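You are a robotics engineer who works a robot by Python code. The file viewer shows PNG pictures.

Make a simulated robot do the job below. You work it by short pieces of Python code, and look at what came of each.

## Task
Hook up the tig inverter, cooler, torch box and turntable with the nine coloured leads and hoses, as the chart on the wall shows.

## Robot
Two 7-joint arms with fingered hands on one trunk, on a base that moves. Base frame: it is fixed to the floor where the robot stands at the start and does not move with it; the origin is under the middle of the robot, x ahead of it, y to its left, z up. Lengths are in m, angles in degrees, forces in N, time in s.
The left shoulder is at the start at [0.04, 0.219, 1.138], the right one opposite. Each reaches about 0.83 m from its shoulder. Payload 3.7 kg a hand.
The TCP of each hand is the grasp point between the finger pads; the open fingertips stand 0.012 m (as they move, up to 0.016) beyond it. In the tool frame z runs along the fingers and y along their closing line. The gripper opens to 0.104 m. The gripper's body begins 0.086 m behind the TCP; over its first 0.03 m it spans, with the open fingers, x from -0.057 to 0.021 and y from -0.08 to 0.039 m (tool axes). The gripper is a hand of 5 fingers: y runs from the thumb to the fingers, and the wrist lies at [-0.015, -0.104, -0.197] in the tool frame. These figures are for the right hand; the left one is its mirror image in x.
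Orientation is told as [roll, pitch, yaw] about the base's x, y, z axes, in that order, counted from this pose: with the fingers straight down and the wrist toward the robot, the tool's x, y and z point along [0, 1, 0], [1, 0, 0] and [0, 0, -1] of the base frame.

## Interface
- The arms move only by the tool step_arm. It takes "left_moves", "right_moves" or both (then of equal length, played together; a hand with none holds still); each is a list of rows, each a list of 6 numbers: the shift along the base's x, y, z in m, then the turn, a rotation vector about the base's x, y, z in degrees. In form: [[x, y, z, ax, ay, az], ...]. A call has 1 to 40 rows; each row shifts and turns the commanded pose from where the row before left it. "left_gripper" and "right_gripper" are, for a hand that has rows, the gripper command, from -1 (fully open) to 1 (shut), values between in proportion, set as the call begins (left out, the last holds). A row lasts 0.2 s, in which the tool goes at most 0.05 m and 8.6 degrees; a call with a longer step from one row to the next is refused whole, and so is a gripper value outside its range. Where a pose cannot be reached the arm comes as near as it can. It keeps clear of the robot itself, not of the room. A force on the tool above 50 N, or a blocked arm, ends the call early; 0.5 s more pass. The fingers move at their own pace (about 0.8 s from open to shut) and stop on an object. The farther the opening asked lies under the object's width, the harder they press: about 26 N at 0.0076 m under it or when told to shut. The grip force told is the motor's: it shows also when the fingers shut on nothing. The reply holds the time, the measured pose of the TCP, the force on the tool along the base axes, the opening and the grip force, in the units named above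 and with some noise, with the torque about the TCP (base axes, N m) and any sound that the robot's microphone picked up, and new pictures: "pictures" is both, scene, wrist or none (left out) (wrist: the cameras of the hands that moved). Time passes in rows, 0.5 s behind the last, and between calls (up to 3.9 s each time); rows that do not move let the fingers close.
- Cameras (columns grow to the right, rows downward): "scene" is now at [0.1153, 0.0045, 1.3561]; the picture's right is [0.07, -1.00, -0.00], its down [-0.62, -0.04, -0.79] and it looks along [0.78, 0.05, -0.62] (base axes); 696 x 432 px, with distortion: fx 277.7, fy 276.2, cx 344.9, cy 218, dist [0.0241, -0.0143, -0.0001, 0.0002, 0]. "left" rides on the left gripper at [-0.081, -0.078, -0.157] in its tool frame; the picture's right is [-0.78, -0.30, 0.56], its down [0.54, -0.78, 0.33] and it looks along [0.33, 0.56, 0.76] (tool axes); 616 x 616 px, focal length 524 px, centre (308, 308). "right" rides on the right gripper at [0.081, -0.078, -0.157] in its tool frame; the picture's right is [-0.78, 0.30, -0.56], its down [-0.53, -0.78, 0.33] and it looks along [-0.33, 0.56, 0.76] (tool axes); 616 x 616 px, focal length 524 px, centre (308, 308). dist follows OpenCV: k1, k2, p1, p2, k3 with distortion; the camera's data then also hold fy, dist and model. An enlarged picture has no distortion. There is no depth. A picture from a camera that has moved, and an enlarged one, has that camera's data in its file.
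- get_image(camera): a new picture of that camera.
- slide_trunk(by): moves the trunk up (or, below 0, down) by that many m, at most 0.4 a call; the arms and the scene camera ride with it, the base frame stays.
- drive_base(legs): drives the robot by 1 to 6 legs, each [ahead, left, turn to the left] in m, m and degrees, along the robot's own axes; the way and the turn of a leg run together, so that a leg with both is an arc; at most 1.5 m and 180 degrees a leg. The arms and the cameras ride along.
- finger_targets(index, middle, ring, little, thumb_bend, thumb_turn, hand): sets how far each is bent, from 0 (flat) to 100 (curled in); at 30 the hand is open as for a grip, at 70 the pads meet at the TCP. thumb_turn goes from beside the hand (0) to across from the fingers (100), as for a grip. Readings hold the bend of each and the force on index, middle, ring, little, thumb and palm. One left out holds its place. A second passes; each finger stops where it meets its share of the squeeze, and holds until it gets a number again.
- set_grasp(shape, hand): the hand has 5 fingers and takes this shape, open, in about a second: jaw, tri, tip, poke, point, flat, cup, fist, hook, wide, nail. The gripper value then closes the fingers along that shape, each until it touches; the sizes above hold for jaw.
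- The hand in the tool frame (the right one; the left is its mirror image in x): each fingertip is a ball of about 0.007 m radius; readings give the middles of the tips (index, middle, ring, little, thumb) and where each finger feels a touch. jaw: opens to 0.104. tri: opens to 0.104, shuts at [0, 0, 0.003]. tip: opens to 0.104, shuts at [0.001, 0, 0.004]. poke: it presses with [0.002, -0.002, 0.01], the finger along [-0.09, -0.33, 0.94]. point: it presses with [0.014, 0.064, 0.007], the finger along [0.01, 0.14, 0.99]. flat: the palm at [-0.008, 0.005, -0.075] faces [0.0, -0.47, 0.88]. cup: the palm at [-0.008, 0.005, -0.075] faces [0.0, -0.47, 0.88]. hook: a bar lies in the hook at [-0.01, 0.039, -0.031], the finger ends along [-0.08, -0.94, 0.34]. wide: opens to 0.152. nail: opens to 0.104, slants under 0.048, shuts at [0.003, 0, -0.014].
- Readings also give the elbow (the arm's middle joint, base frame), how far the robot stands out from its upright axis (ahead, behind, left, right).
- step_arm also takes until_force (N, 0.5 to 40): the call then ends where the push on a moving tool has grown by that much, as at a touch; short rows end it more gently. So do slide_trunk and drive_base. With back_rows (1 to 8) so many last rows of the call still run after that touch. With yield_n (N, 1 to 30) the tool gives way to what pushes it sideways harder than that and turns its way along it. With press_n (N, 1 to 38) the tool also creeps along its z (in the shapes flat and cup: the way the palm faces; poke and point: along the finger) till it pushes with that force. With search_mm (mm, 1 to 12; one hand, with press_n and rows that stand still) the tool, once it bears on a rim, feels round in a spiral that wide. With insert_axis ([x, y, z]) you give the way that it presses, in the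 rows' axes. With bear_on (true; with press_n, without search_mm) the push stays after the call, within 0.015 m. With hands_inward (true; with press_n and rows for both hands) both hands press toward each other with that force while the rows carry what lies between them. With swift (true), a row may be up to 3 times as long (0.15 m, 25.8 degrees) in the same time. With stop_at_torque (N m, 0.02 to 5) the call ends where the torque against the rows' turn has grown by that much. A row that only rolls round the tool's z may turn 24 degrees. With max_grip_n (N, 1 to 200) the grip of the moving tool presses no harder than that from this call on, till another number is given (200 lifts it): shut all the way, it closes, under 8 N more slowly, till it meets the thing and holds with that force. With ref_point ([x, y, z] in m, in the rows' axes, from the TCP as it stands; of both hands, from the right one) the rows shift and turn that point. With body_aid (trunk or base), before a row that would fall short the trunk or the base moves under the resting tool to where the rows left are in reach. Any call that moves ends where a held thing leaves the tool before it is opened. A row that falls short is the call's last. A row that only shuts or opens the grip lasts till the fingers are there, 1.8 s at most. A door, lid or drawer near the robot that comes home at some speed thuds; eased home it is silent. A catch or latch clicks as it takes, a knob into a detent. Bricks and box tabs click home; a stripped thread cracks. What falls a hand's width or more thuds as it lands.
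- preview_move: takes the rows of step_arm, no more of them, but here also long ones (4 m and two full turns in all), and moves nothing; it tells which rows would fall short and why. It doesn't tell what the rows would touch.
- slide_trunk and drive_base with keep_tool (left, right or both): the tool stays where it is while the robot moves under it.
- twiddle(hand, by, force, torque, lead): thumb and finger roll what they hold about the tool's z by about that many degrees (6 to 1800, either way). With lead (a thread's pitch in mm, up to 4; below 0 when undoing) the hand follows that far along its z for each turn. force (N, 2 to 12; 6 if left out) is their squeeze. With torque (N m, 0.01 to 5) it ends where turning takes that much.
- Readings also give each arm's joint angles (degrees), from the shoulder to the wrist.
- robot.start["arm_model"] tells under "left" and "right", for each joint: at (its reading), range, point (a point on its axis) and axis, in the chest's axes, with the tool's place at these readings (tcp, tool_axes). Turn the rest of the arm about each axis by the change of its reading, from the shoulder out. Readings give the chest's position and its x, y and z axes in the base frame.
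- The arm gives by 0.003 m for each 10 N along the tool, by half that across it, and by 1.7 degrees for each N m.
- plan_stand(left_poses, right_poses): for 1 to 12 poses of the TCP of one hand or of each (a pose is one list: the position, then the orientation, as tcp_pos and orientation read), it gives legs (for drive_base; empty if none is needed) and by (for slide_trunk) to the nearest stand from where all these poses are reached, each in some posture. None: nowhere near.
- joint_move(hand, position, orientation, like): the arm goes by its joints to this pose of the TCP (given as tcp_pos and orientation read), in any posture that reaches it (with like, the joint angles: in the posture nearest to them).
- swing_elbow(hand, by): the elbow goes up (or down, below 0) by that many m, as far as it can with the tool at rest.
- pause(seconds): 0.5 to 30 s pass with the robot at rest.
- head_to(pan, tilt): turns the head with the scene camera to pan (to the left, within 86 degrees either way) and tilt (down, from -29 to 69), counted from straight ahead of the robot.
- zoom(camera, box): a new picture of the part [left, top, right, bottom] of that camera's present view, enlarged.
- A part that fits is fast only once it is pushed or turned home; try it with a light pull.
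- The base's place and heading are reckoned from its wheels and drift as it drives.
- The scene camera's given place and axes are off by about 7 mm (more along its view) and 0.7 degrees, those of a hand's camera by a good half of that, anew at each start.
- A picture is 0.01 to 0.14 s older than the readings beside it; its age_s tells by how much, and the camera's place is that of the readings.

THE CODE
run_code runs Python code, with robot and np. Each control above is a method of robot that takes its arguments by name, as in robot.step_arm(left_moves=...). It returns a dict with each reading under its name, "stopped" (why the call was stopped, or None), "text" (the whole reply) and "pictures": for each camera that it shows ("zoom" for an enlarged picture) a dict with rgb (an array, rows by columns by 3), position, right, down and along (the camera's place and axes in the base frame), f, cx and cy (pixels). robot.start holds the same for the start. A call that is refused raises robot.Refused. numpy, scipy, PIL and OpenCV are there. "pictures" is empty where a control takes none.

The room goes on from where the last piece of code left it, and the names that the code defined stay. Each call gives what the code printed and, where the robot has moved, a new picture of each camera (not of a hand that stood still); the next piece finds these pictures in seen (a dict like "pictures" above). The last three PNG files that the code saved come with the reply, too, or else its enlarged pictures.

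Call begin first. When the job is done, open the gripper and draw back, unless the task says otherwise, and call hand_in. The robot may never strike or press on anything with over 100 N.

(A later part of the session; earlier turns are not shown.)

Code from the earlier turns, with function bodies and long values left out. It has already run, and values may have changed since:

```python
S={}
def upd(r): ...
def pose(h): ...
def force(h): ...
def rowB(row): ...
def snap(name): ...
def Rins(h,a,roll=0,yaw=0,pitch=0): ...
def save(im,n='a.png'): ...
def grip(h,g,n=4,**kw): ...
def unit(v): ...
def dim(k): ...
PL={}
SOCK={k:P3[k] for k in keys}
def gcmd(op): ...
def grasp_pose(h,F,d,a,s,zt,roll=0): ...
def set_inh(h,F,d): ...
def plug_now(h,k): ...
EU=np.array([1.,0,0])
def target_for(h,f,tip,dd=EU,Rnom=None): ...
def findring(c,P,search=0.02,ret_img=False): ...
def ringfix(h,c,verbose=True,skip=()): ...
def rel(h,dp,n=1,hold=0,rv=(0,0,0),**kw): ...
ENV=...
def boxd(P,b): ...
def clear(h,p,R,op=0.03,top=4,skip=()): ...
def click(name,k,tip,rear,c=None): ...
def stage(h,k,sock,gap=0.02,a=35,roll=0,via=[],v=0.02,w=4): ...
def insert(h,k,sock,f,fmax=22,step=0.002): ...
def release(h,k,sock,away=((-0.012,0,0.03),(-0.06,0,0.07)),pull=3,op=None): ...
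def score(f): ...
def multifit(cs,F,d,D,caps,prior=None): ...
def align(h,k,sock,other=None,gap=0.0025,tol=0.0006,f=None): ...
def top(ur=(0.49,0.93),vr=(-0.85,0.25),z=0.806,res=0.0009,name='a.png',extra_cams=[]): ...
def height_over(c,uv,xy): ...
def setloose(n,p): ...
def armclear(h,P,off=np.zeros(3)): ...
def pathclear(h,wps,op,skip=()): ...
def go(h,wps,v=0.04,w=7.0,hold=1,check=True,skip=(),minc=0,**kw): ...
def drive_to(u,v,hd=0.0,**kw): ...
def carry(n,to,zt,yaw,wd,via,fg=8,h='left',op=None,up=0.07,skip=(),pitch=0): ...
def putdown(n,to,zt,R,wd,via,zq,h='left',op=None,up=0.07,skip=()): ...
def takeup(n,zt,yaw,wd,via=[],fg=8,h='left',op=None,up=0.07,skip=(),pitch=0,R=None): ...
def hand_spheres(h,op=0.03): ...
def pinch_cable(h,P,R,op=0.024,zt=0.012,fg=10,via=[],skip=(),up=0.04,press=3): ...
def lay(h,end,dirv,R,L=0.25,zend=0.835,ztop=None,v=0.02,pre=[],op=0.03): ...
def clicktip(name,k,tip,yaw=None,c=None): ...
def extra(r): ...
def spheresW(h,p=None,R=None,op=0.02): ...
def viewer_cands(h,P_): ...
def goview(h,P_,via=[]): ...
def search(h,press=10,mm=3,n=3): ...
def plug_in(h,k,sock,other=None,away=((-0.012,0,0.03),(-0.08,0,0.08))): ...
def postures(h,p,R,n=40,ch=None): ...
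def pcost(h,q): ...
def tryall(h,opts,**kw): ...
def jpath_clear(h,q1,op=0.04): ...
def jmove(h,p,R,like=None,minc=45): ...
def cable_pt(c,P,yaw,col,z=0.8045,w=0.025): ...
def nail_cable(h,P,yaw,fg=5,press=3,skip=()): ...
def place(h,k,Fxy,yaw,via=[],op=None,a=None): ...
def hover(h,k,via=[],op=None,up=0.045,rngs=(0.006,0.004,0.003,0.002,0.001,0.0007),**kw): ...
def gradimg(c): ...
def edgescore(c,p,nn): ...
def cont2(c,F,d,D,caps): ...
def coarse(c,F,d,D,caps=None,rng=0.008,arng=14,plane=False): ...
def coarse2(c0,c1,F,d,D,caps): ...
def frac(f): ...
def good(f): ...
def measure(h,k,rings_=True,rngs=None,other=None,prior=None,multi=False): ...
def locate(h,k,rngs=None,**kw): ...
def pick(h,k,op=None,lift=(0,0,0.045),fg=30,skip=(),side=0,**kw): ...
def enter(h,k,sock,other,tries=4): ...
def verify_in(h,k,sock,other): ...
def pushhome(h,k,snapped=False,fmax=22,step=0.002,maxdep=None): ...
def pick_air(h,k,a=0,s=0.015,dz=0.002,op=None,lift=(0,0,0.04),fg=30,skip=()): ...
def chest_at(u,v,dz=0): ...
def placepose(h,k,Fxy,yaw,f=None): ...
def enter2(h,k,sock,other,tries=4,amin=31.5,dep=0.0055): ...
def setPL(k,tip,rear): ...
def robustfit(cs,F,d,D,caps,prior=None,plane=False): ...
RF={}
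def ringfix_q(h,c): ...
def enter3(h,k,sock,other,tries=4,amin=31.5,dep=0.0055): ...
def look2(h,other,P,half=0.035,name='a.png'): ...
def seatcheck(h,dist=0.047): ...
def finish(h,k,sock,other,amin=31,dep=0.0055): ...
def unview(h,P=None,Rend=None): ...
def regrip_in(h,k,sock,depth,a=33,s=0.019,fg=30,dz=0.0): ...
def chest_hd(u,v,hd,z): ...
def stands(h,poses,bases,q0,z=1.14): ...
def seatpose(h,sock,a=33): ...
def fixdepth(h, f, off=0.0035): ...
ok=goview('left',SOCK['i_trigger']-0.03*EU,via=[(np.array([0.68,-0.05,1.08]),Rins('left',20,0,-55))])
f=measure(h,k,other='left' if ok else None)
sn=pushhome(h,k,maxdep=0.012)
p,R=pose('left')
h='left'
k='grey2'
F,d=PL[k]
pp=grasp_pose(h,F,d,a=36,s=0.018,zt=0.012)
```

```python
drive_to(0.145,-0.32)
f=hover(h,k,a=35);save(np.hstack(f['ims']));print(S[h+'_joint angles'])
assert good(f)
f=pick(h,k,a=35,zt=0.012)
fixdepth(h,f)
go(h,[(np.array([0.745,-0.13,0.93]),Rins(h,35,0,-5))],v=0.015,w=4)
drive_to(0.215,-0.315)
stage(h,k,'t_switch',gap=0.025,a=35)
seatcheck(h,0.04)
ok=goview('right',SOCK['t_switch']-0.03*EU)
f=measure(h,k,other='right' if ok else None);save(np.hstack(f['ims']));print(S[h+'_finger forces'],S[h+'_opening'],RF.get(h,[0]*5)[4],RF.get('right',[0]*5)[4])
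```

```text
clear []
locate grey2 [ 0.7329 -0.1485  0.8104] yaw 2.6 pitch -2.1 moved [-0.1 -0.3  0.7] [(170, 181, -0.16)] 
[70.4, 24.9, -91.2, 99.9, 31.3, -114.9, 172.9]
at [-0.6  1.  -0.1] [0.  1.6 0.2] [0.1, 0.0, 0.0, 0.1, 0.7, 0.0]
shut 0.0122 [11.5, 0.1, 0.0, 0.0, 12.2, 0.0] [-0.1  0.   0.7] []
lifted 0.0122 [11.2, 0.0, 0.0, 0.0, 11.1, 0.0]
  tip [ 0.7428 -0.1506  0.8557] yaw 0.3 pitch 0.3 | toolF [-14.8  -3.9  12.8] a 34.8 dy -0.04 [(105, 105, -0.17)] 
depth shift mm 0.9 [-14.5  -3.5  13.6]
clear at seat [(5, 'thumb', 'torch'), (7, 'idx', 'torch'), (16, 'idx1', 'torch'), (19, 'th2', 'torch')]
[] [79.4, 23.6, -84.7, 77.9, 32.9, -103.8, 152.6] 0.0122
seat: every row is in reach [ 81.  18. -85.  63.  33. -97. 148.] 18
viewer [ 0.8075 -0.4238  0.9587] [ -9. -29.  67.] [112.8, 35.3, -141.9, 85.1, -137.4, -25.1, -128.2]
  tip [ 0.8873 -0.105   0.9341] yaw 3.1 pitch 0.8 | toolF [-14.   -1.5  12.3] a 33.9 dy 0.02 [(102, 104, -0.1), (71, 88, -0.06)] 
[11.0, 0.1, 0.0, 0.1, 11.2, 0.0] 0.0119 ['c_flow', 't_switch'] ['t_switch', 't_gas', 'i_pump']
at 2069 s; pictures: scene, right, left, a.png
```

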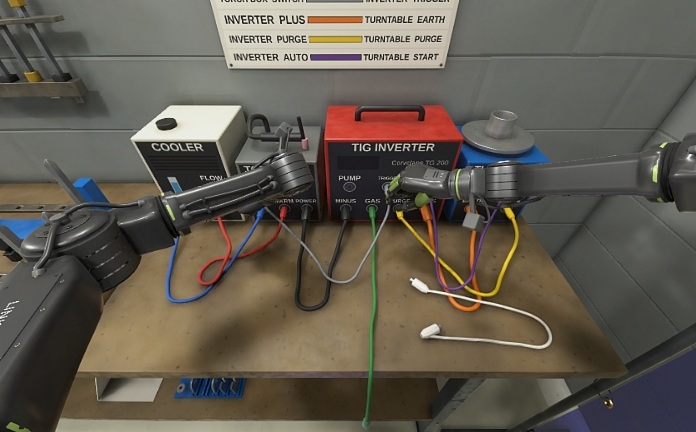

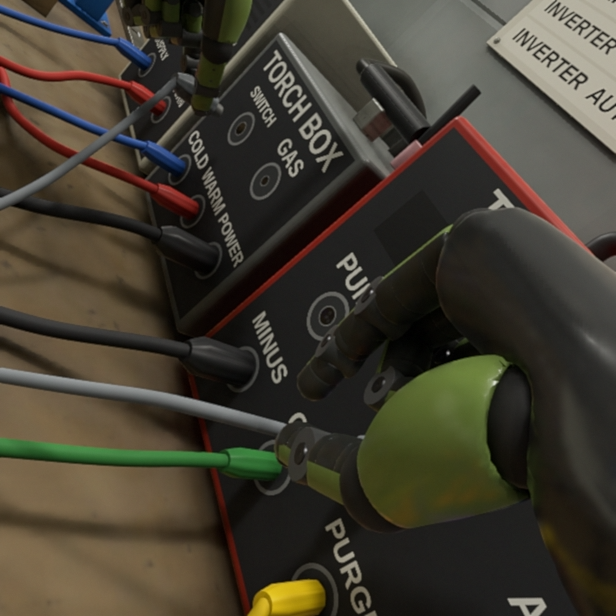

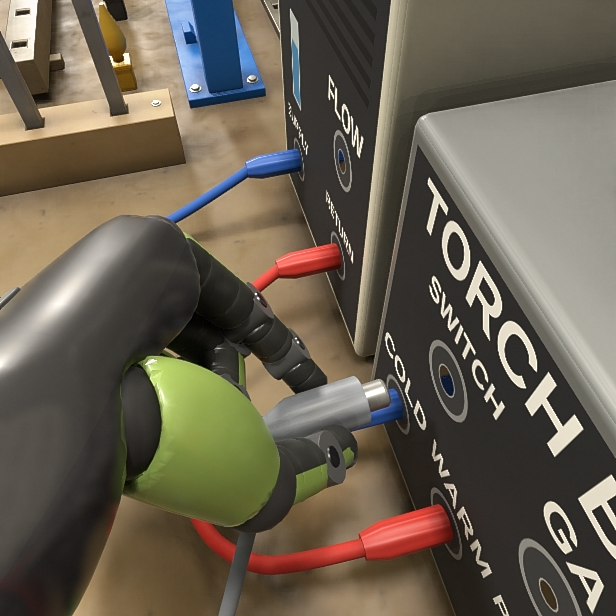

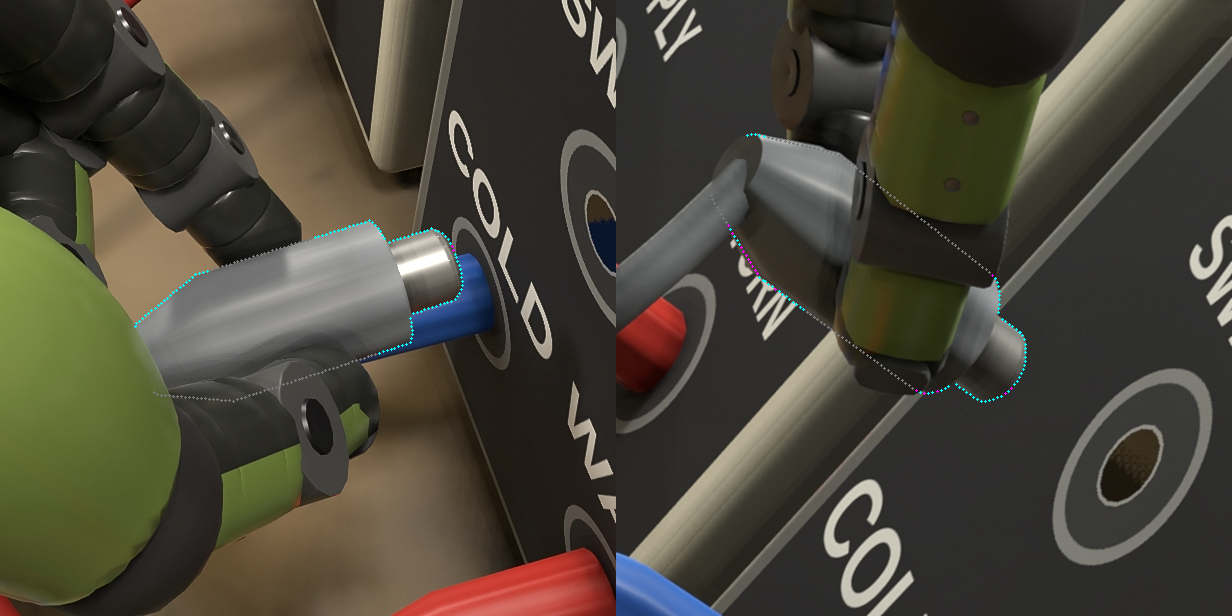

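```python
sn=finish(h,k,'t_switch','right',amin=31,dep=0.005);print(sn)
```

```text
tip [ 0.8874 -0.1044  0.9343] yaw 4.2 pitch 1.0 | toolF [-14.3  -1.2  12.3] a 33.7 dy 0.04 [(103, 105, -0.09), (72, 88, -0.07)] 
keep pitch 0
  tip [ 0.8961 -0.108   0.9362] yaw -1.2 pitch 0.4 | toolF [-14.   -1.6  13.7] a 33.6 dy 0.01 [(101, 103, -0.11), (86, 98, 0.04)] 
far err mm [-14.7  -0.9   0.8] ['c_flow', 't_switch'] ['t_switch', 't_gas', 'i_pump']
  tip [ 0.906  -0.1089  0.9343] yaw -5.9 pitch -0.1 | toolF [-14.6  -1.4  13.8] a 34.1 dy -0.07 [(86, 107, -0.08), (87, 97, 0.03)] 
err mm [-4.8 -1.8 -1.2]
  tip [ 0.9072 -0.1071  0.9357] yaw -5.4 pitch -0.2 | toolF [-14.4  -2.9  13.2] a 34.2 dy -0.06 [(98, 103, -0.06), (80, 97, -0.06)] 
err mm [-3.6 -0.1  0.2]
entered 2.7 [-0.7 -0.7  0. ] True
  tip [ 0.9131 -0.1064  0.9346] yaw -4.0 pitch -7.6 | toolF [-14.6  -4.   12.1] a 41.6 dy -0.04 [(80, 99, -0.09), (56, 76, -0.48)] 
in-hole check mm [ 2.3  0.7 -0.8]
True [11.2, 0.0, 0.0, 0.0, 11.9, 0.0]
levelled [-0.8 -1.1  1.5]
0.1:-4,-1,0 0.4:-7,-2,2 0.9:-10,-1,2 3.6:-16,-1,2 4.0:-16,0,2 6.3:-19,0,3 6.5:-20,0,3 7.9:-21,1,4 9.2:-22,-0,3
snapped False 0.0108 [23.7, 0.0, 0.0, 0.1, 27.8, 0.0]
False
at 2084 s; pictures: scene, left, a.png, b.png, c.png
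```

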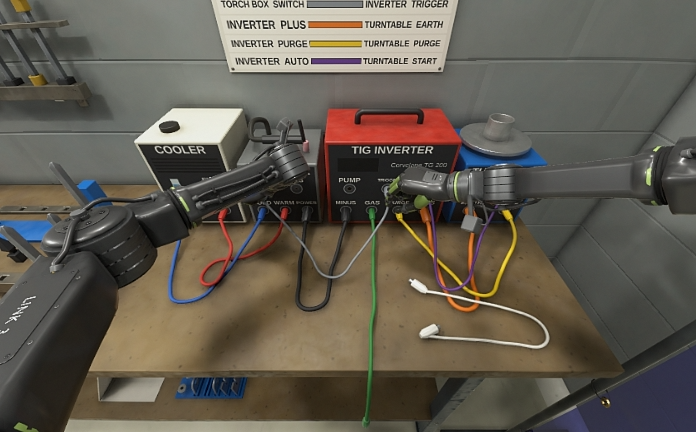

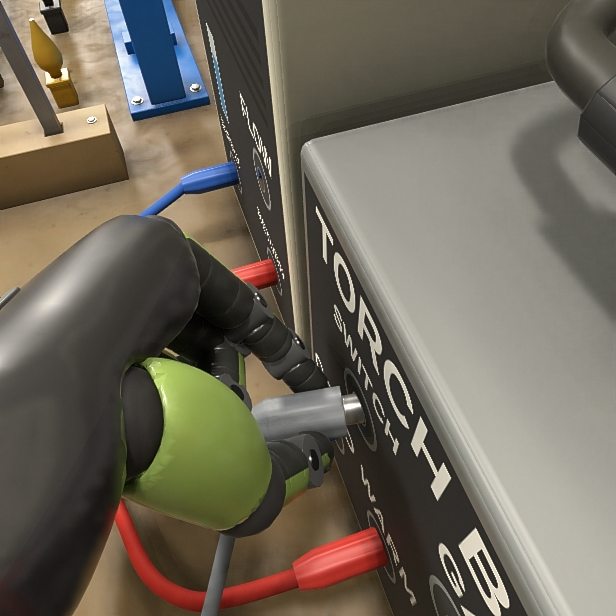

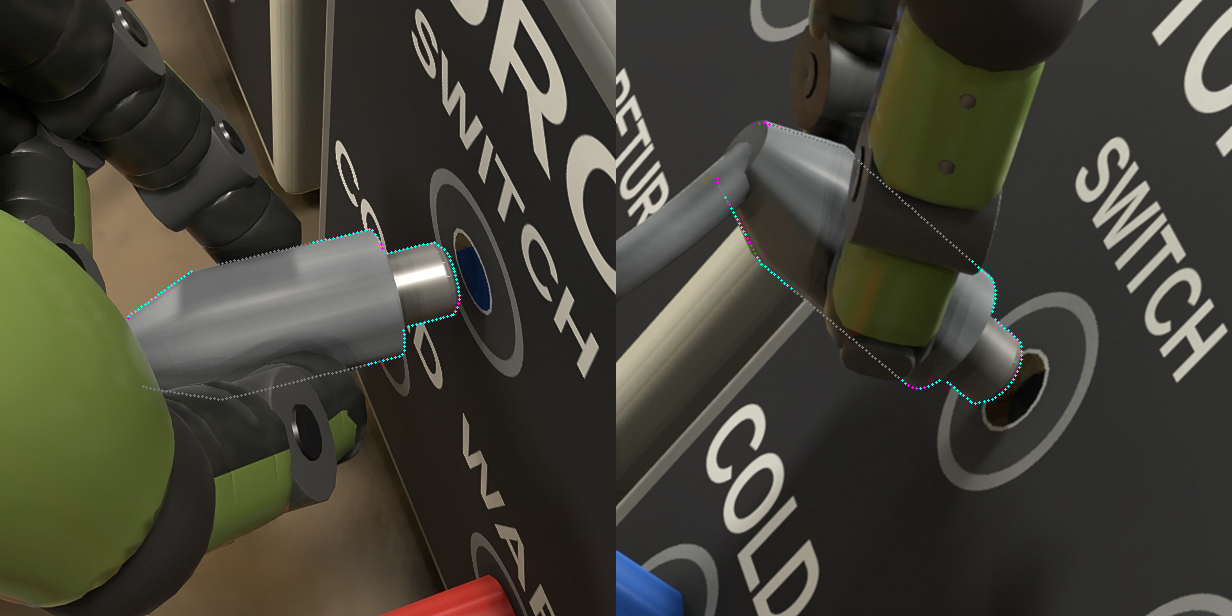

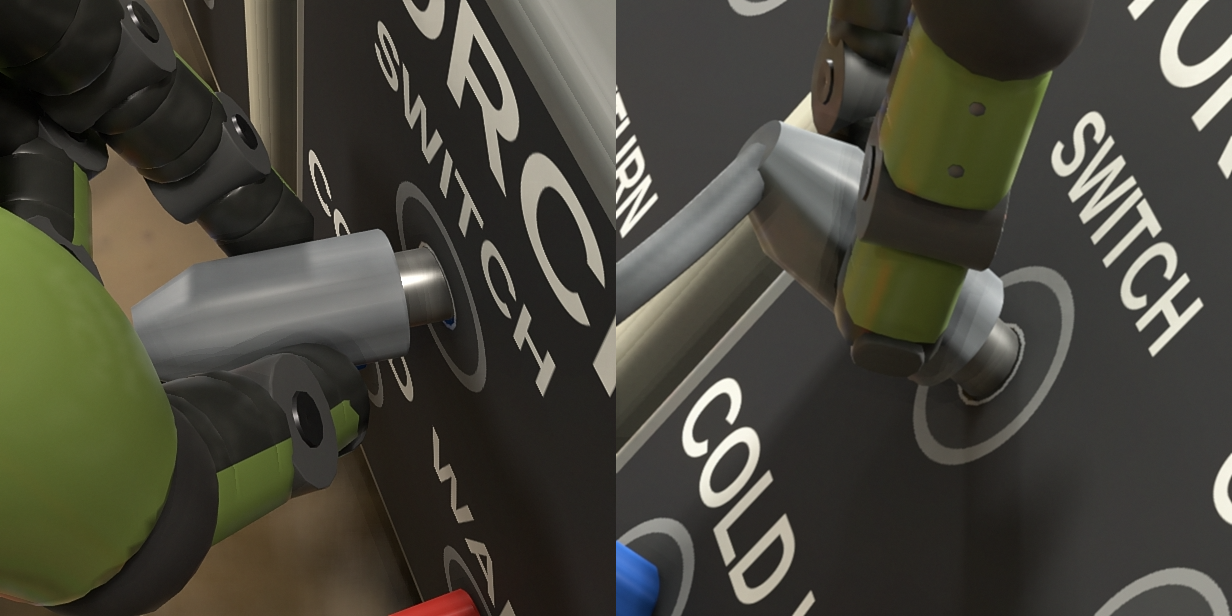

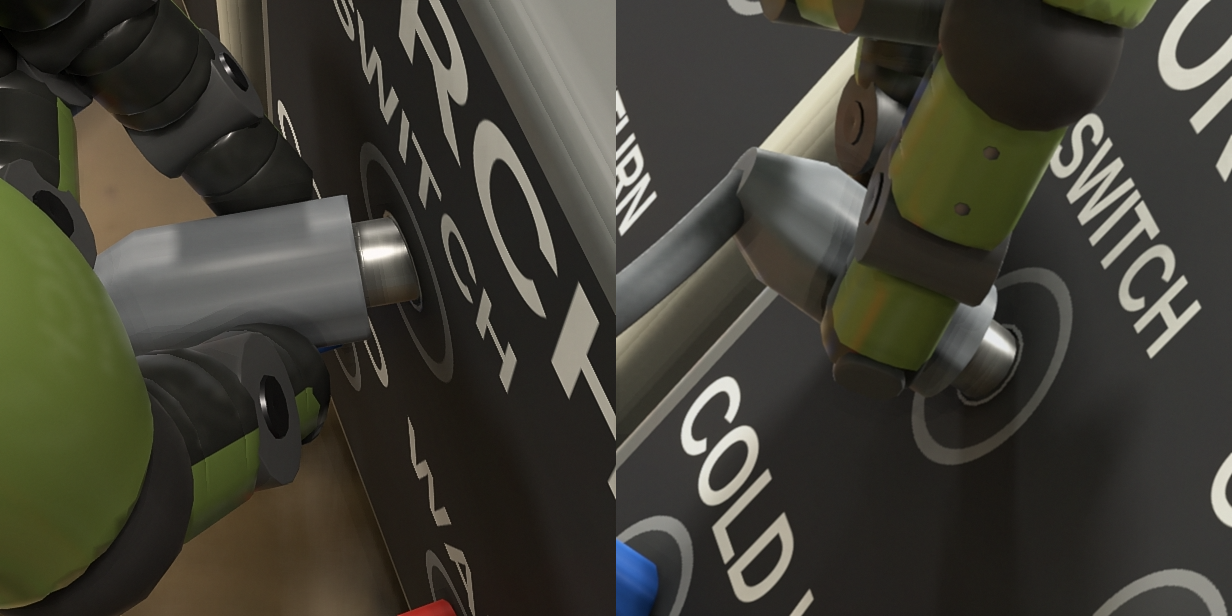

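```python
rel(h,[-0.008,0,0],4,2);print(force(h).round(1),S[h+'_finger forces'])
rel(h,[-0.012,0,0],4,2);print(force(h).round(1),S[h+'_finger forces'],S[h+'_opening'])
f=measure(h,k,other='right');save(np.hstack(f['ims']))
```

```text
[-9.6  0.1  3.7] [25.4, 0.1, 0.0, 0.0, 26.5, 0.0]
[-0.1  0.7  0.6] [11.4, 0.0, 0.0, 0.0, 11.4, 0.0] 0.0115
  tip [ 0.908  -0.1099  0.9322] yaw -9.9 pitch 1.4 | toolF [-9.8 -5.1 10.2] a 32.6 dy -0.14 [(96, 106, -0.14), (93, 109, -0.14)]
at 2087 s; pictures: scene, left, a.png
```

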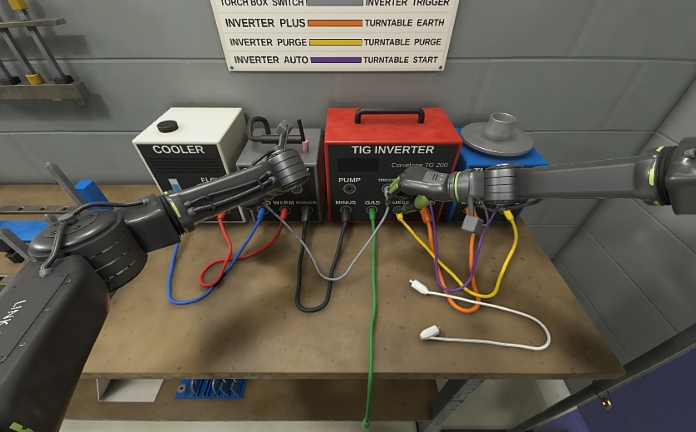

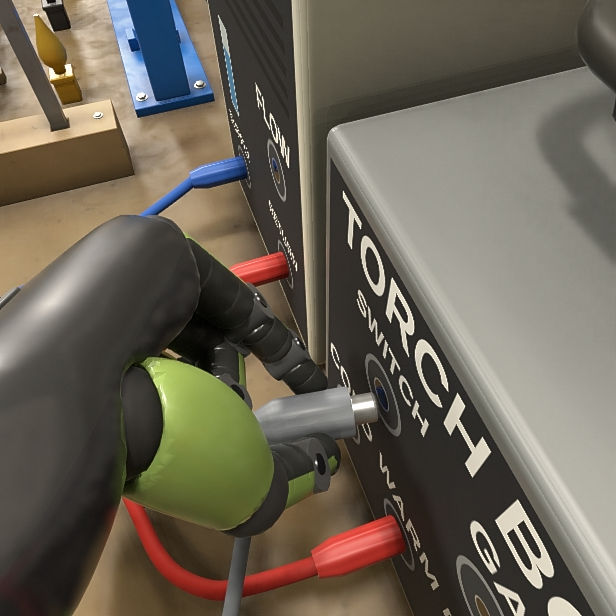

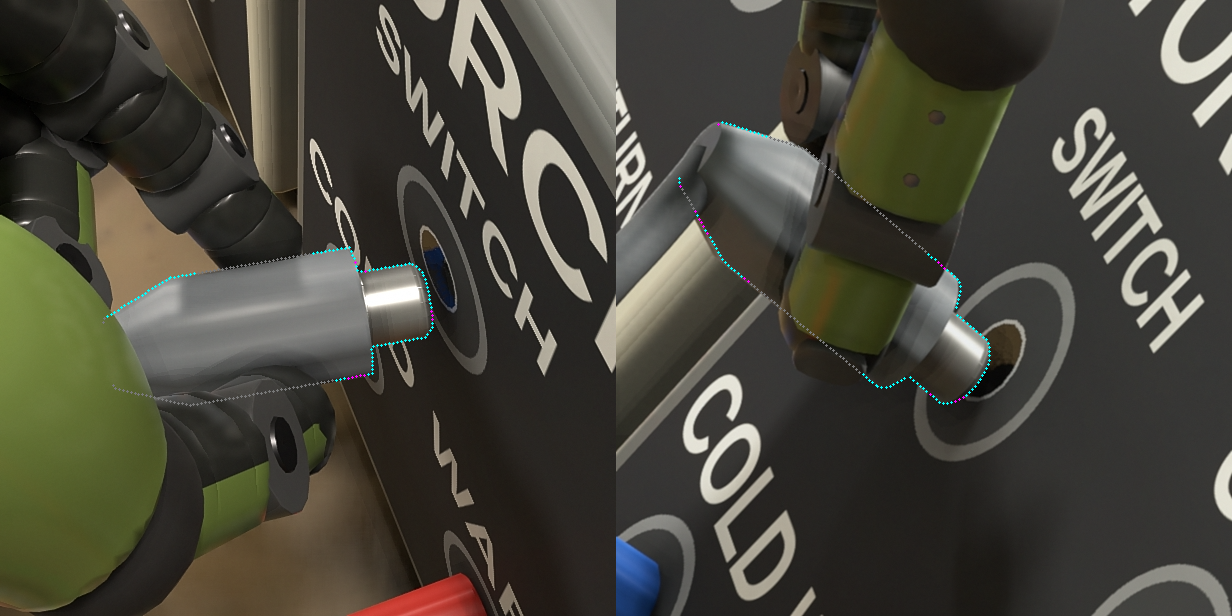

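```python
def enter3(h,k,sock,other,tries=3,amin=31.5,dep=0.0055):
    f=measure(h,k,other=other)
    if not good(f): save(np.hstack(f['ims']));print('bad fit');return None
    pit=max(0,amin-f['a']);dd=np.array([np.cos(np.radians(pit)),0,np.sin(np.radians(pit))]);print('keep pitch',round(pit,1))
    def aim(f,gap):
        ang=np.degrees(np.arccos(np.clip(f['d']@dd,-1,1)))
        if ang>2.0:
            p,R=target_for(h,f,SOCK[sock]-gap*EU,dd=dd);go(h,[(p,R)],v=0.005,w=1.2,hold=2,check=False)
        else:
            e=f['tip']-SOCK[sock];v_=np.array([-gap-e[0],-e[1],-e[2]]);rel(h,v_,max(1,int(np.linalg.norm(v_)/0.003)),2)
    aim(f,0.015)
    for t in range(tries):
        f=measure(h,k,other=other);e=f['tip']-SOCK[sock];print('far err mm',(e*1000).round(1),RF.get(h,[0]*5)[4],RF.get(other,[0]*5)[4])
        if not good(f): save(np.hstack(f['ims']));print('bad fit');return None
        aim(f,0.005)
        for i in range(4):
            f=measure(h,k,other=other);e=f['tip']-SOCK[sock];ang=np.degrees(np.arccos(np.clip(f['d']@dd,-1,1)));print('err mm',(e*1000).round(1),round(ang,1))
            if not good(f): save(np.hstack(f['ims']));print('bad fit');return None
            if np.hypot(e[1],e[2])<0.0007 and e[0]>-0.0048 and ang<2.5:break
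            if i<3:aim(f,0.0035)
        save(np.hstack(f['ims']));p0=pose(h)[0]
        c_=[0,-e[1],-e[2]] if np.hypot(e[1],e[2])>0.0005 else [0,0,0]
        L=(dep-e[0])/6
        rows=[rowB(np.r_[c_,0,0,0])]+[rowB([L,0,L*dd[2]*0.5,0,0,0])]*6+[[0]*6]*2
        r=upd(robot.step_arm(**{h+'_moves':rows},until_force=4));dp=(pose(h)[0]-p0)[0]+e[0];print('entered %.1f'%(dp*1000),force(h).round(1),bool(r['stopped']))
        if dp>0.0015 and force(h)[0]>-5.5:return f
        rel(h,[-0.013,0,0],3,2)
    return None
rel(h,[-0.008,0.002,0.003],3,2)
f=enter3(h,k,'t_switch','right',amin=30,dep=0.005)
if f is not None: ok,f=verify_in(h,k,'t_switch','right');print(ok,S[h+'_finger forces'],S[h+'_joint angles'])
```

```text
tip [ 0.8998 -0.1094  0.9351] yaw -15.4 pitch 1.0 | toolF [-7.3 -3.8 12. ] a 33.0 dy -0.23 [(102, 107, -0.02), (107, 119, -0.14)] 
keep pitch 0
  tip [ 0.8948 -0.1079  0.9359] yaw 1.4 pitch -0.2 | toolF [-9.9 -3.9 10.8] a 33.2 dy -0.21 [(106, 111, -0.05), (70, 89, -0.09)] 
far err mm [-16.   -0.8   0.5] ['t_switch'] ['t_switch', 't_gas', 'i_pump']
  tip [ 0.9051 -0.1079  0.9371] yaw 1.7 pitch -0.2 | toolF [-9.8 -5.5  9.2] a 33.2 dy -0.20 [(108, 112, -0.13), (69, 83, -0.17)] 
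err mm [-5.7 -0.8  1.7] 1.8
  tip [ 0.908  -0.1059  0.9337] yaw 6.7 pitch -12.2 | toolF [-10.9  -5.2   8.9] a 45.3 dy -0.11 [(78, 100, 0.05), (34, 47, -0.06)] 
err mm [-2.8  1.2 -1.7] 13.9
  tip [ 0.9079 -0.106   0.9354] yaw -5.4 pitch 12.4 | toolF [-9.5 -4.9 12.5] a 32.6 dy -0.21 [(91, 107, -0.05), (82, 108, 0.02)] 
err mm [-3.   1.1  0. ] 13.5
  no rings left
  tip [ 0.9059 -0.1117  0.9441] yaw -2.4 pitch 3.3 | toolF [-13.1  -7.7   4.1] a 29.4 dy -0.25 [(66, 102, -0.44), (41, 63, -0.25)] BAD
err mm [-4.9 -4.6  8.7] 4.1
bad fit
at 2102 s; pictures: scene, left, a.png
```

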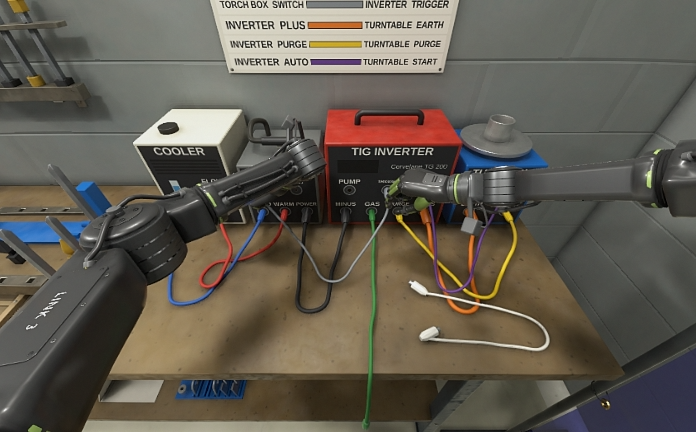

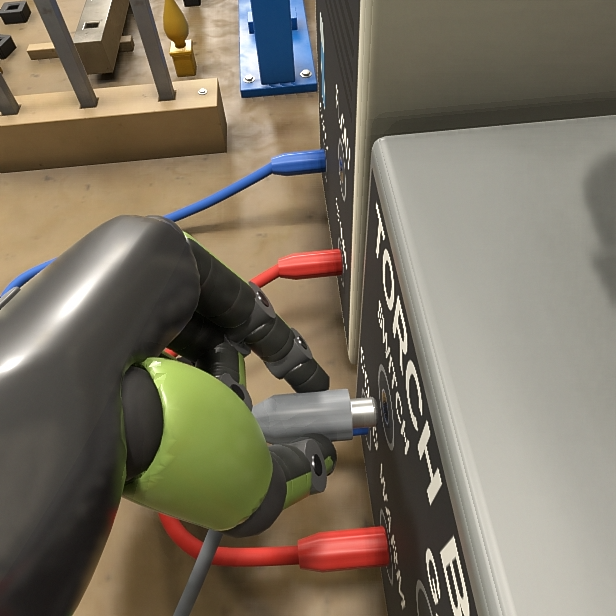

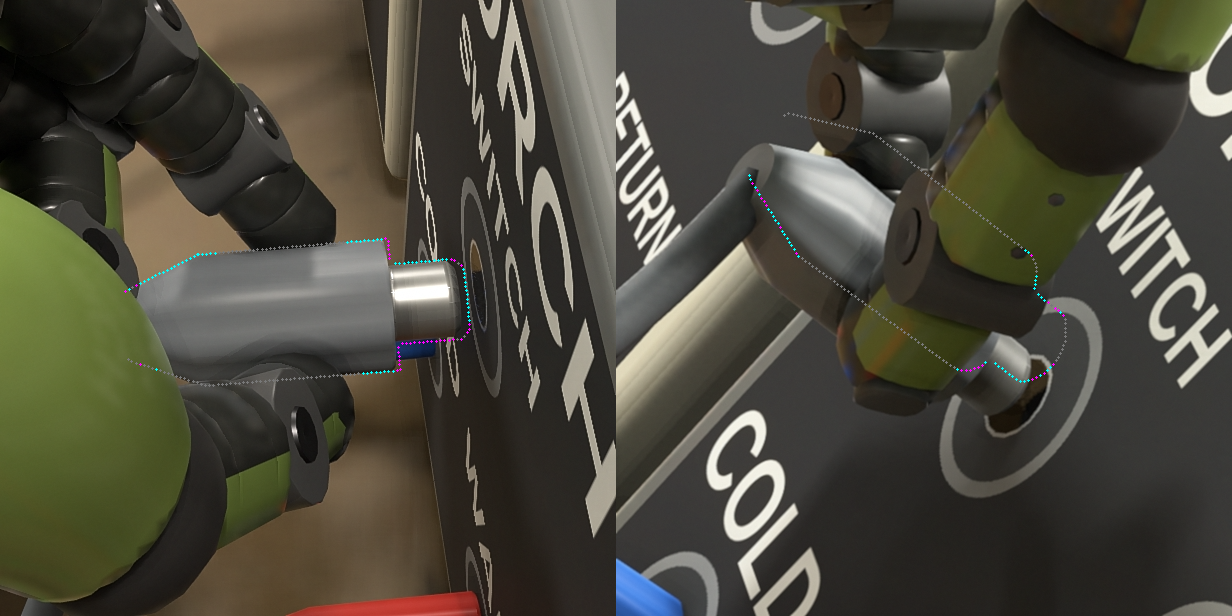

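```python
rel(h,[-0.03,0,0.005],4,1)
p,R=pose('right');go('right',[(p+[-0.06,-0.06,0.08],R)])
go(h,[(np.array([0.77,-0.125,0.91]),Rins(h,33,0,-2))],v=0.015,w=4,hold=2)
p,R=pose(h);set_inh(h,p+R@np.array([-0.0098,-0.005,0.0105]),R@unit(np.array([-0.82,-0.21,0.535])))
f=measure(h,k,rings_=False);save(np.hstack(f['ims']))
print(S[h+'_finger forces'],S[h+'_opening'])
for g_,m_ in[(0.9,30),(1,200)]:
    grip(h,g_,6,max_grip_n=m_);print(g_,m_,S[h+'_finger forces'],S[h+'_opening'])
```

```text
tip [ 0.7942 -0.132   0.91  ] yaw -9.9 pitch -0.5 | toolF [-11.2  -5.2   9.6] a 33.4 dy -0.14 [(103, 106, -0.25)] 
[12.7, 0.0, 0.0, 0.0, 12.6, 0.0] 0.011
0.9 30 [9.4, 0.1, 0.1, 0.1, 9.5, 0.1] 0.0109
1 200 [12.3, 0.1, 0.0, 0.0, 12.3, 0.0] 0.0091
at 2111 s; pictures: scene, right, left, a.png
```

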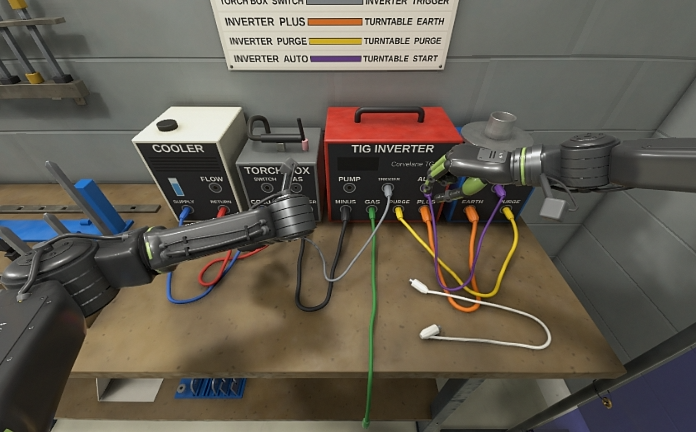

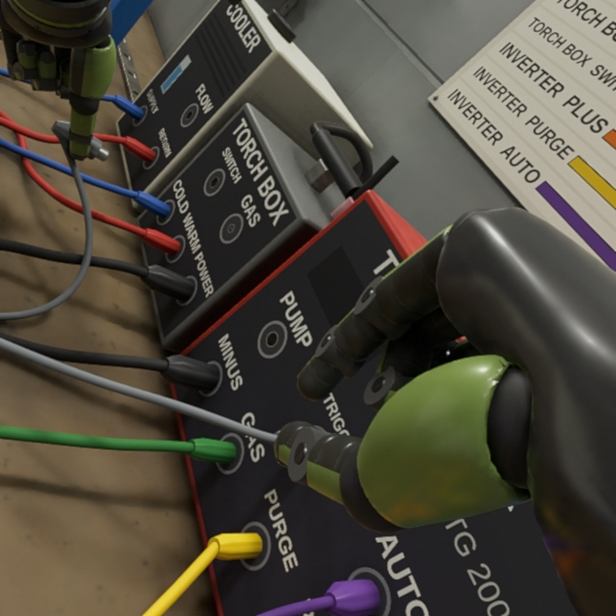

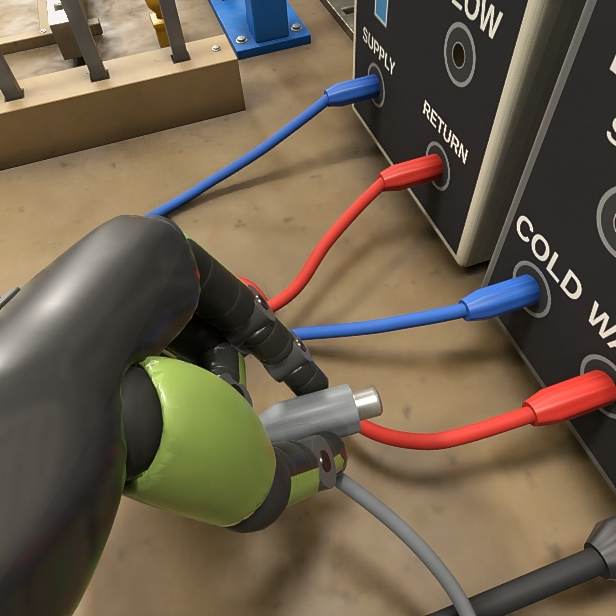

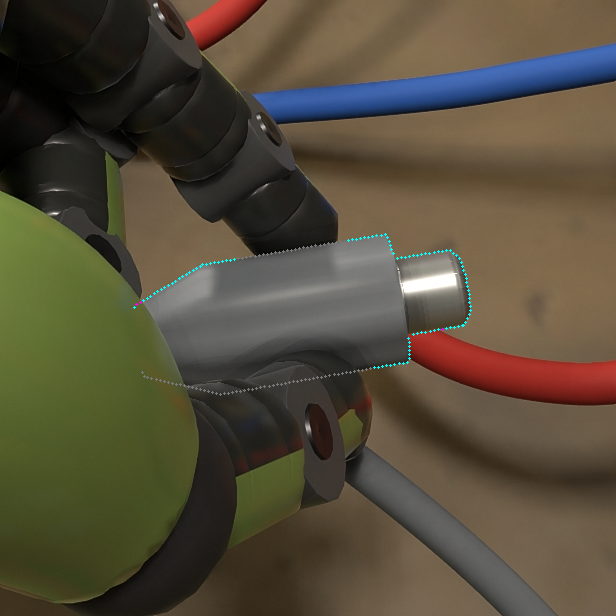

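```python
drive_to(0.15,-0.315)
f=measure(h,k,rings_=False)
place(h,k,(0.715,-0.115),-22)
f=hover(h,k,a=35);save(np.hstack(f['ims']));print(S[h+'_joint angles'])
```

```text
tip [ 0.7346 -0.1297  0.9093] yaw -4.0 pitch 0.3 | toolF [-10.2  -2.6   9. ] a 32.5 dy -0.03 [(94, 96, -0.23)] 
clear []
locate grey2 [ 0.7237 -0.1051  0.8094] yaw -35.0 pitch -3.5 moved [ 8.7  9.9 -0.3] [(163, 181, -0.04)] 
[63.9, 47.0, -89.1, 119.3, 17.8, -96.3, 154.3]
at 2120 s; pictures: scene, right, left, a.png
```

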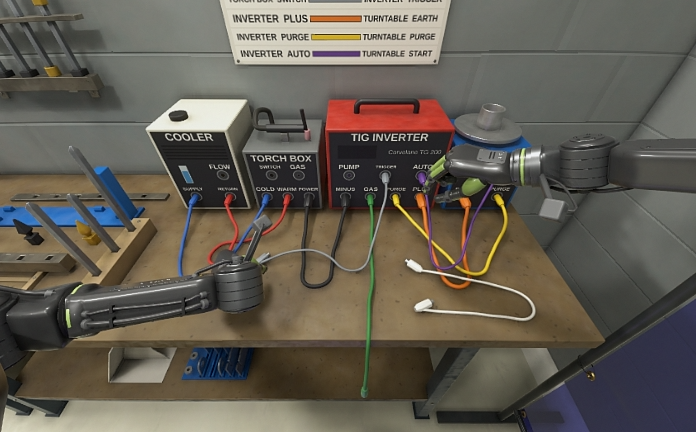

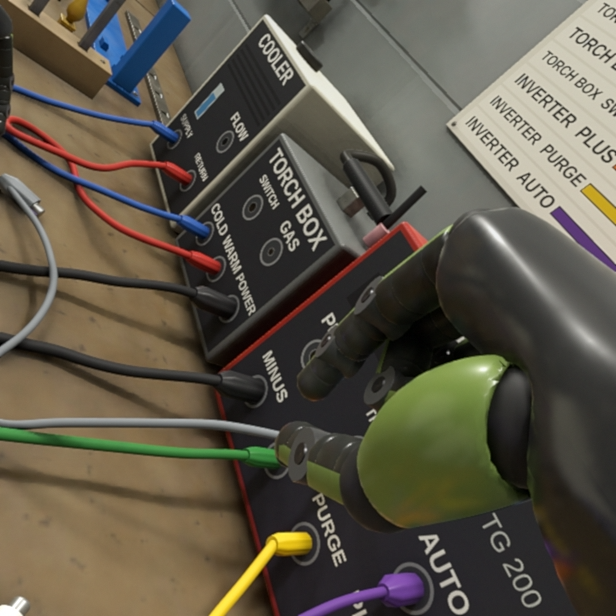

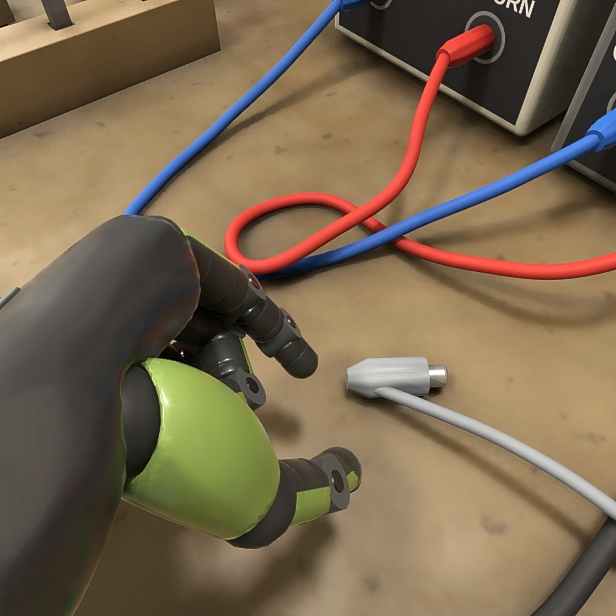

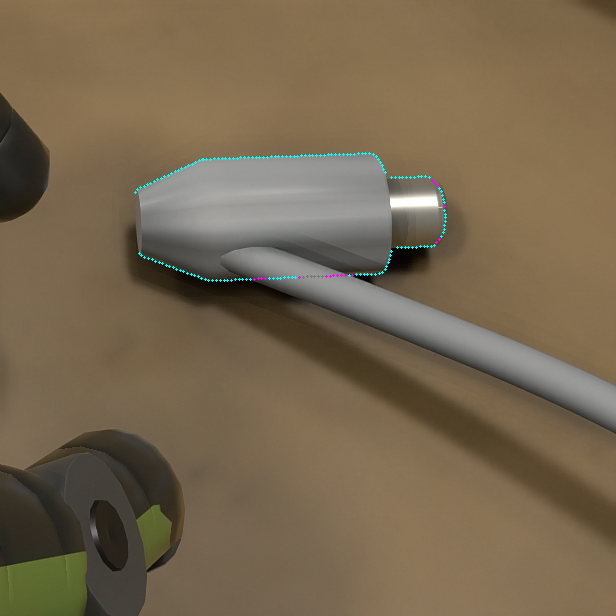

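```python
f=hover(h,k,a=36,s=0.022,op=0.03)
assert good(f)
f=pick(h,k,a=36,s=0.022,op=0.03,zt=0.0115);save(np.hstack(f['ims']),'b.png')
fixdepth(h,f)
go(h,[(np.array([0.73,-0.12,0.97]),Rins(h,36,0,-15)),(np.array([0.76,-0.13,1.03]),Rins(h,36,0,-3))],v=0.015,w=4,hold=3)
f=measure(h,k,rings_=False);save(np.hstack(f['ims']));print(S[h+'_finger forces'],S[h+'_opening'])
```

```text
clear []
locate grey2 [ 0.7228 -0.1061  0.8105] yaw -36.1 pitch -2.1 moved [-0.9 -1.1  1.1] [(153, 180, -0.16)] 
at [-0.5  0.9  0.9] [ 0.  -0.5  0. ] [0.1, 0.0, 0.1, 0.0, 0.8, 0.0]
shut 0.0114 [12.4, 0.1, 0.0, 0.0, 11.8, 0.0] [ 0.6 -0.4  0.7] []
lifted 0.0114 [11.8, 0.0, 0.0, 0.0, 11.2, 0.0]
  tip [ 0.7354 -0.1097  0.8482] yaw -35.0 pitch -4.0 | toolF [-14.8   3.8  20.4] a 39.8 dy 0.02 [(94, 104, 0.09)] 
depth shift mm -4.0 [-16.1   2.2  16.9]
  tip [ 0.7904 -0.1303  1.0311] yaw -0.7 pitch -5.6 | toolF [-17.2   2.   10.7] a 41.9 dy 0.05 [(84, 99, 0.15)] 
[11.8, 0.1, 0.0, 0.0, 10.3, 0.1] 0.0114
at 2137 s; pictures: scene, left, b.png, a.png
```

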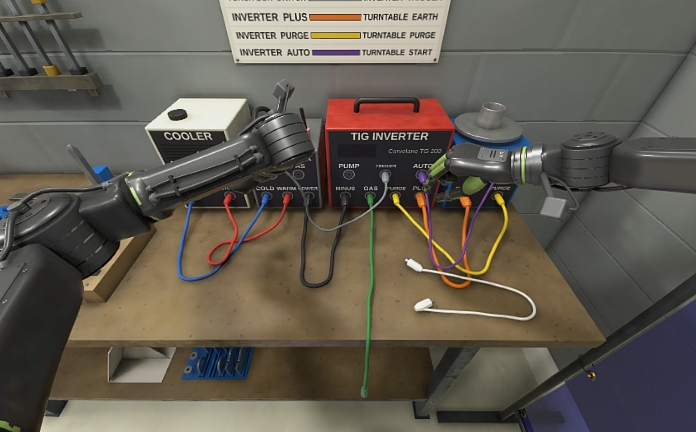

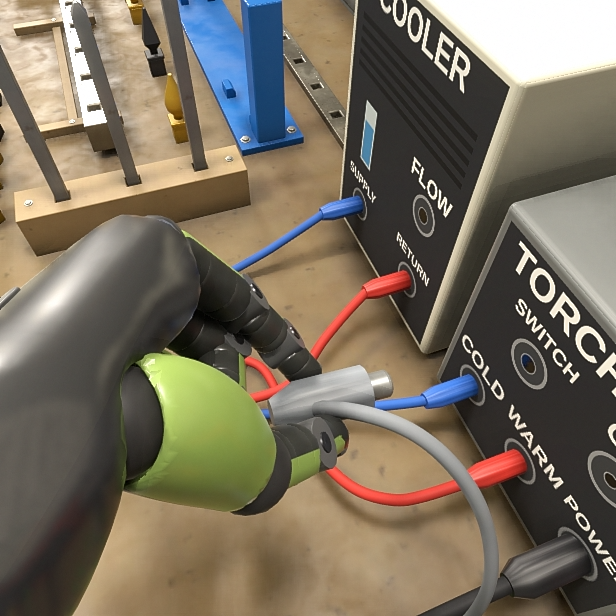

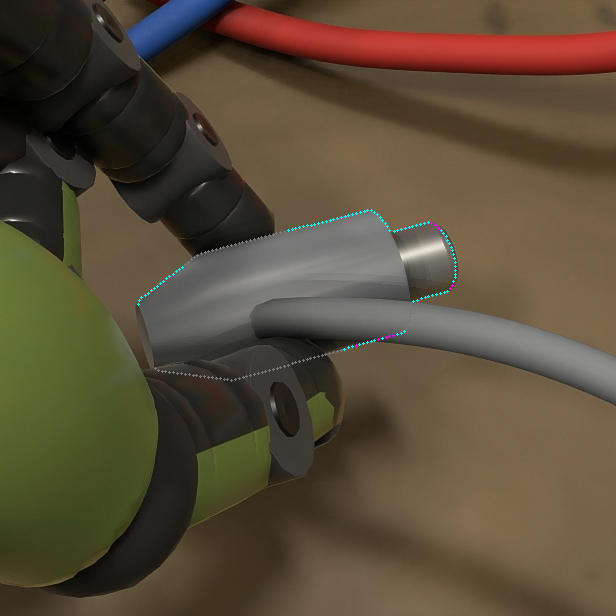

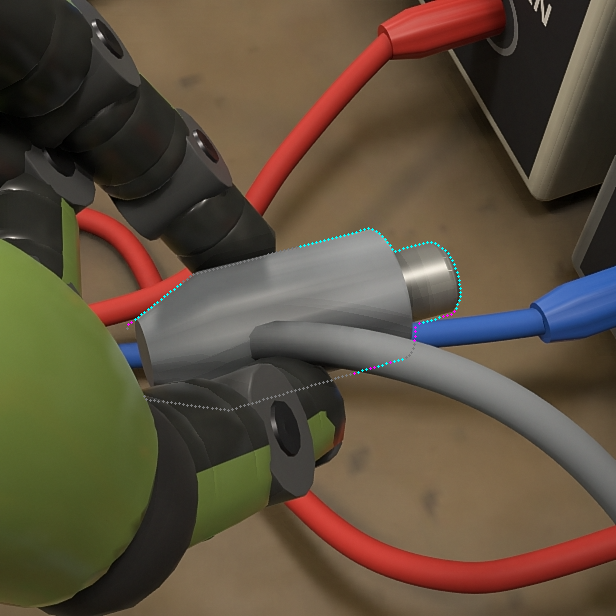

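```python
drive_to(0.165,-0.335)
go(h,[(np.array([0.76,-0.15,0.92]),Rins(h,39,0,2))],v=0.015,w=4,hold=2)
f=measure(h,k,rings_=False);fixdepth(h,f)
f=plug_now(h,k)
for yw in(12,8,4,0):
    try:
        p,R=placepose(h,k,(0.785,-0.148),yw,f);go(h,[(p+[0,0,0.04],R),(p+[0,0,0.012],R)],v=0.015,w=4);print('yaw',yw);break
    except RuntimeError as ex: print(yw,str(ex)[:100])
r=rel(h,[0,0,-0.013],5,1,until_force=3)
grip(h,gcmd(0.03),3);R=pose(h)[1]
go(h,[(pose(h)[0]-R[:,2]*0.05+[-0.01,0,0.005],None)],v=0.012,check=False)
upd(robot.pause(seconds=1));print(S[h+'_joint angles'])
```

```text
tip [ 0.7928 -0.1434  0.9157] yaw 1.8 pitch 1.4 | toolF [-15.9   5.7  17.8] a 37.5 dy 0.00 [(95, 102, 0.05)] 
depth shift mm -1.9 [-16.5   4.9  16.2]
yaw 12
[35.3, 1.8, -36.8, 88.5, -33.7, -115.5, 130.6]
at 2150 s; pictures: scene, right, left, 3191_zoom.png
```

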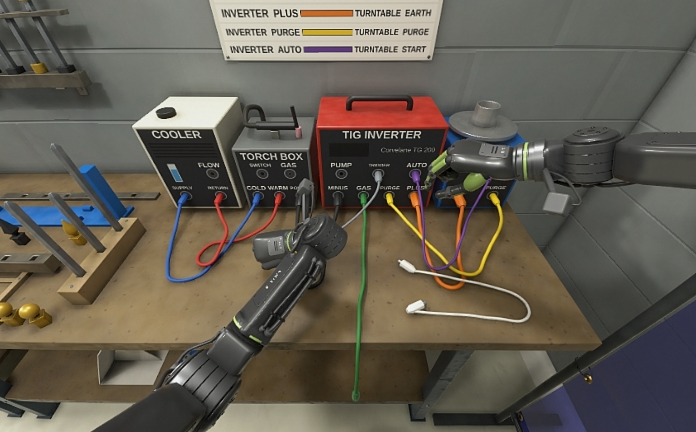

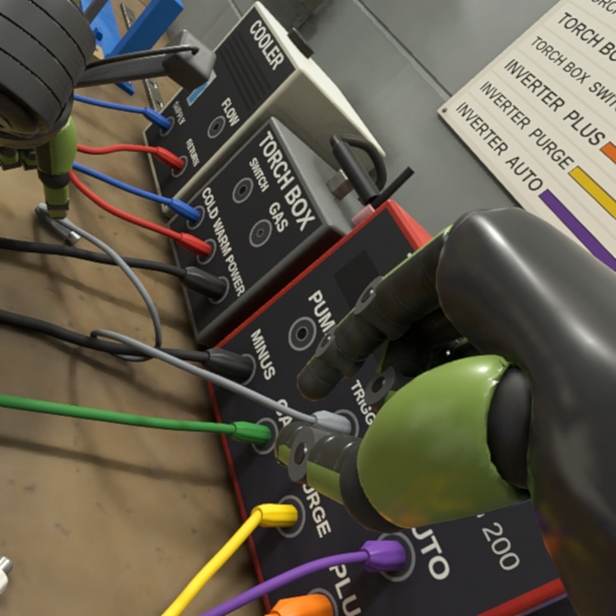

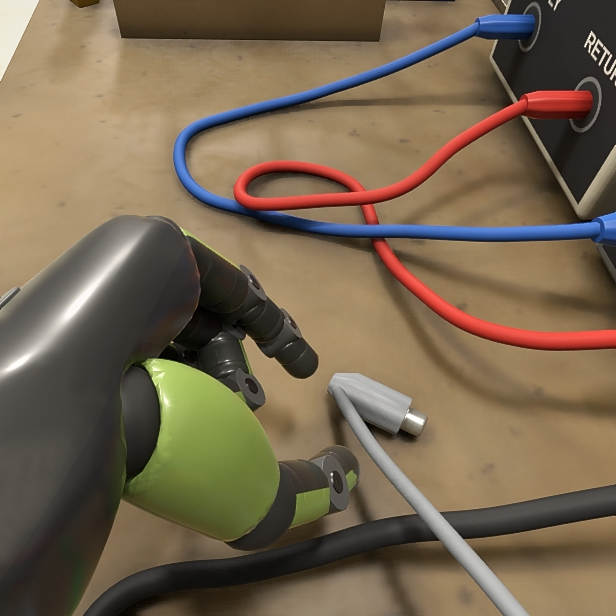

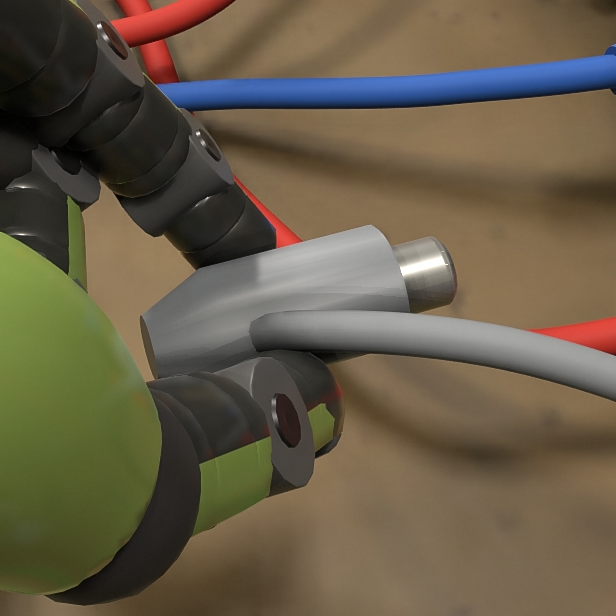

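```python
import inspect
top(ur=(0.42,0.93),vr=(-0.85,0.25),name='a.png');c=snap('left');save(c['rgb'],'b.png');c=snap('scene');save(c['rgb'],'c.png')
print(dim('grey2'),dim('white2'),dim('green2'),ENV)
```

```text
[0.0095 0.027  0.0105 0.0052 0.0055 0.01  ] [0.0095 0.027  0.0105 0.0052 0.0055 0.01  ] [0.0083 0.0298 0.01   0.0058 0.0034 0.0162] {'table': ([0.505, -0.83, 0.76], [1.25, 1.1, 0.8]), 'cooler': ([0.911, -0.02, 0.8], [1.15, 0.175, 1.072]), 'torch': ([0.911, -0.245, 0.8], [1.1, -0.043, 1.012]), 'torchtop': ([0.96, -0.23, 1.0], [1.04, -0.06, 1.1]), 'inv': ([0.911, -0.583, 0.8], [1.15, -0.262, 1.072]), 'invh': ([0.98, -0.52, 1.0], [1.03, -0.33, 1.12]), 'turn': ([0.911, -0.805, 0.8], [1.1, -0.607, 1.012]), 'disc': ([0.92, -0.79, 1.0], [1.09, -0.62, 1.045]), 'curtain': ([-1, -1.3, 0], [1.0, -1.0, 2]), 'pickblock': ([0.595, 0.23, 0.8], [0.84, 0.285, 0.84]), 'pickets': ([0.64, 0.25, 0.8], [0.802, 0.27, 1.1]), 'wall': (array([ 1.11, -2.  ,  0.  ]), array([1.5, 3. , 3. ])), 'rail': ([0.68, 0.365, 0.8], [0.72, 0.8, 0.845]), 'spears': (array([0.765, 0.36 , 0.8  ]), array([0.795, 0.79 , 0.892])), 'jigpost': (array([0.865, 0.31 , 0.8  ]), array([0.91 , 0.355, 0.97 ])), 'jigpost2': (array([0.865, 0.79 , 0.8  ]), array([0.91, 0.84, 0.97])), 'jig': ([0.84, 0.3, 0.8], [0.95, 0.88, 0.825]), 'pick2': (array([0.59 , 0.865, 0.8  ]), array([0.85 , 0.925, 1.105])), 'block': ([0.539, 0.434, 0.8], [0.5710000000000001, 0.466, np.float64(0.8159566279731235)]), 'fin2': ([0.539, 0.33599999999999997, 0.8], [0.5710000000000001, 0.368, np.float64(0.8629346049406459)]), 'fin1': ([0.537, 0.27899999999999997, 0.8], [0.5690000000000001, 0.311, np.float64(0.8632331352647905)]), 'collar': ([0.539, 0.386, 0.8], [0.5710000000000001, 0.41800000000000004, np.float64(0.8240791738377597)]), 'rack': (array([1.045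, 0.27 , 1.085]), array([1.11, 0.82, 1.5 ])), 'flatbar': (array([0.955, 0.265, 0.8  ]), array([0.988, 0.77 , 0.812]))}
at 2150 s; pictures: a.png, b.png, c.png
```

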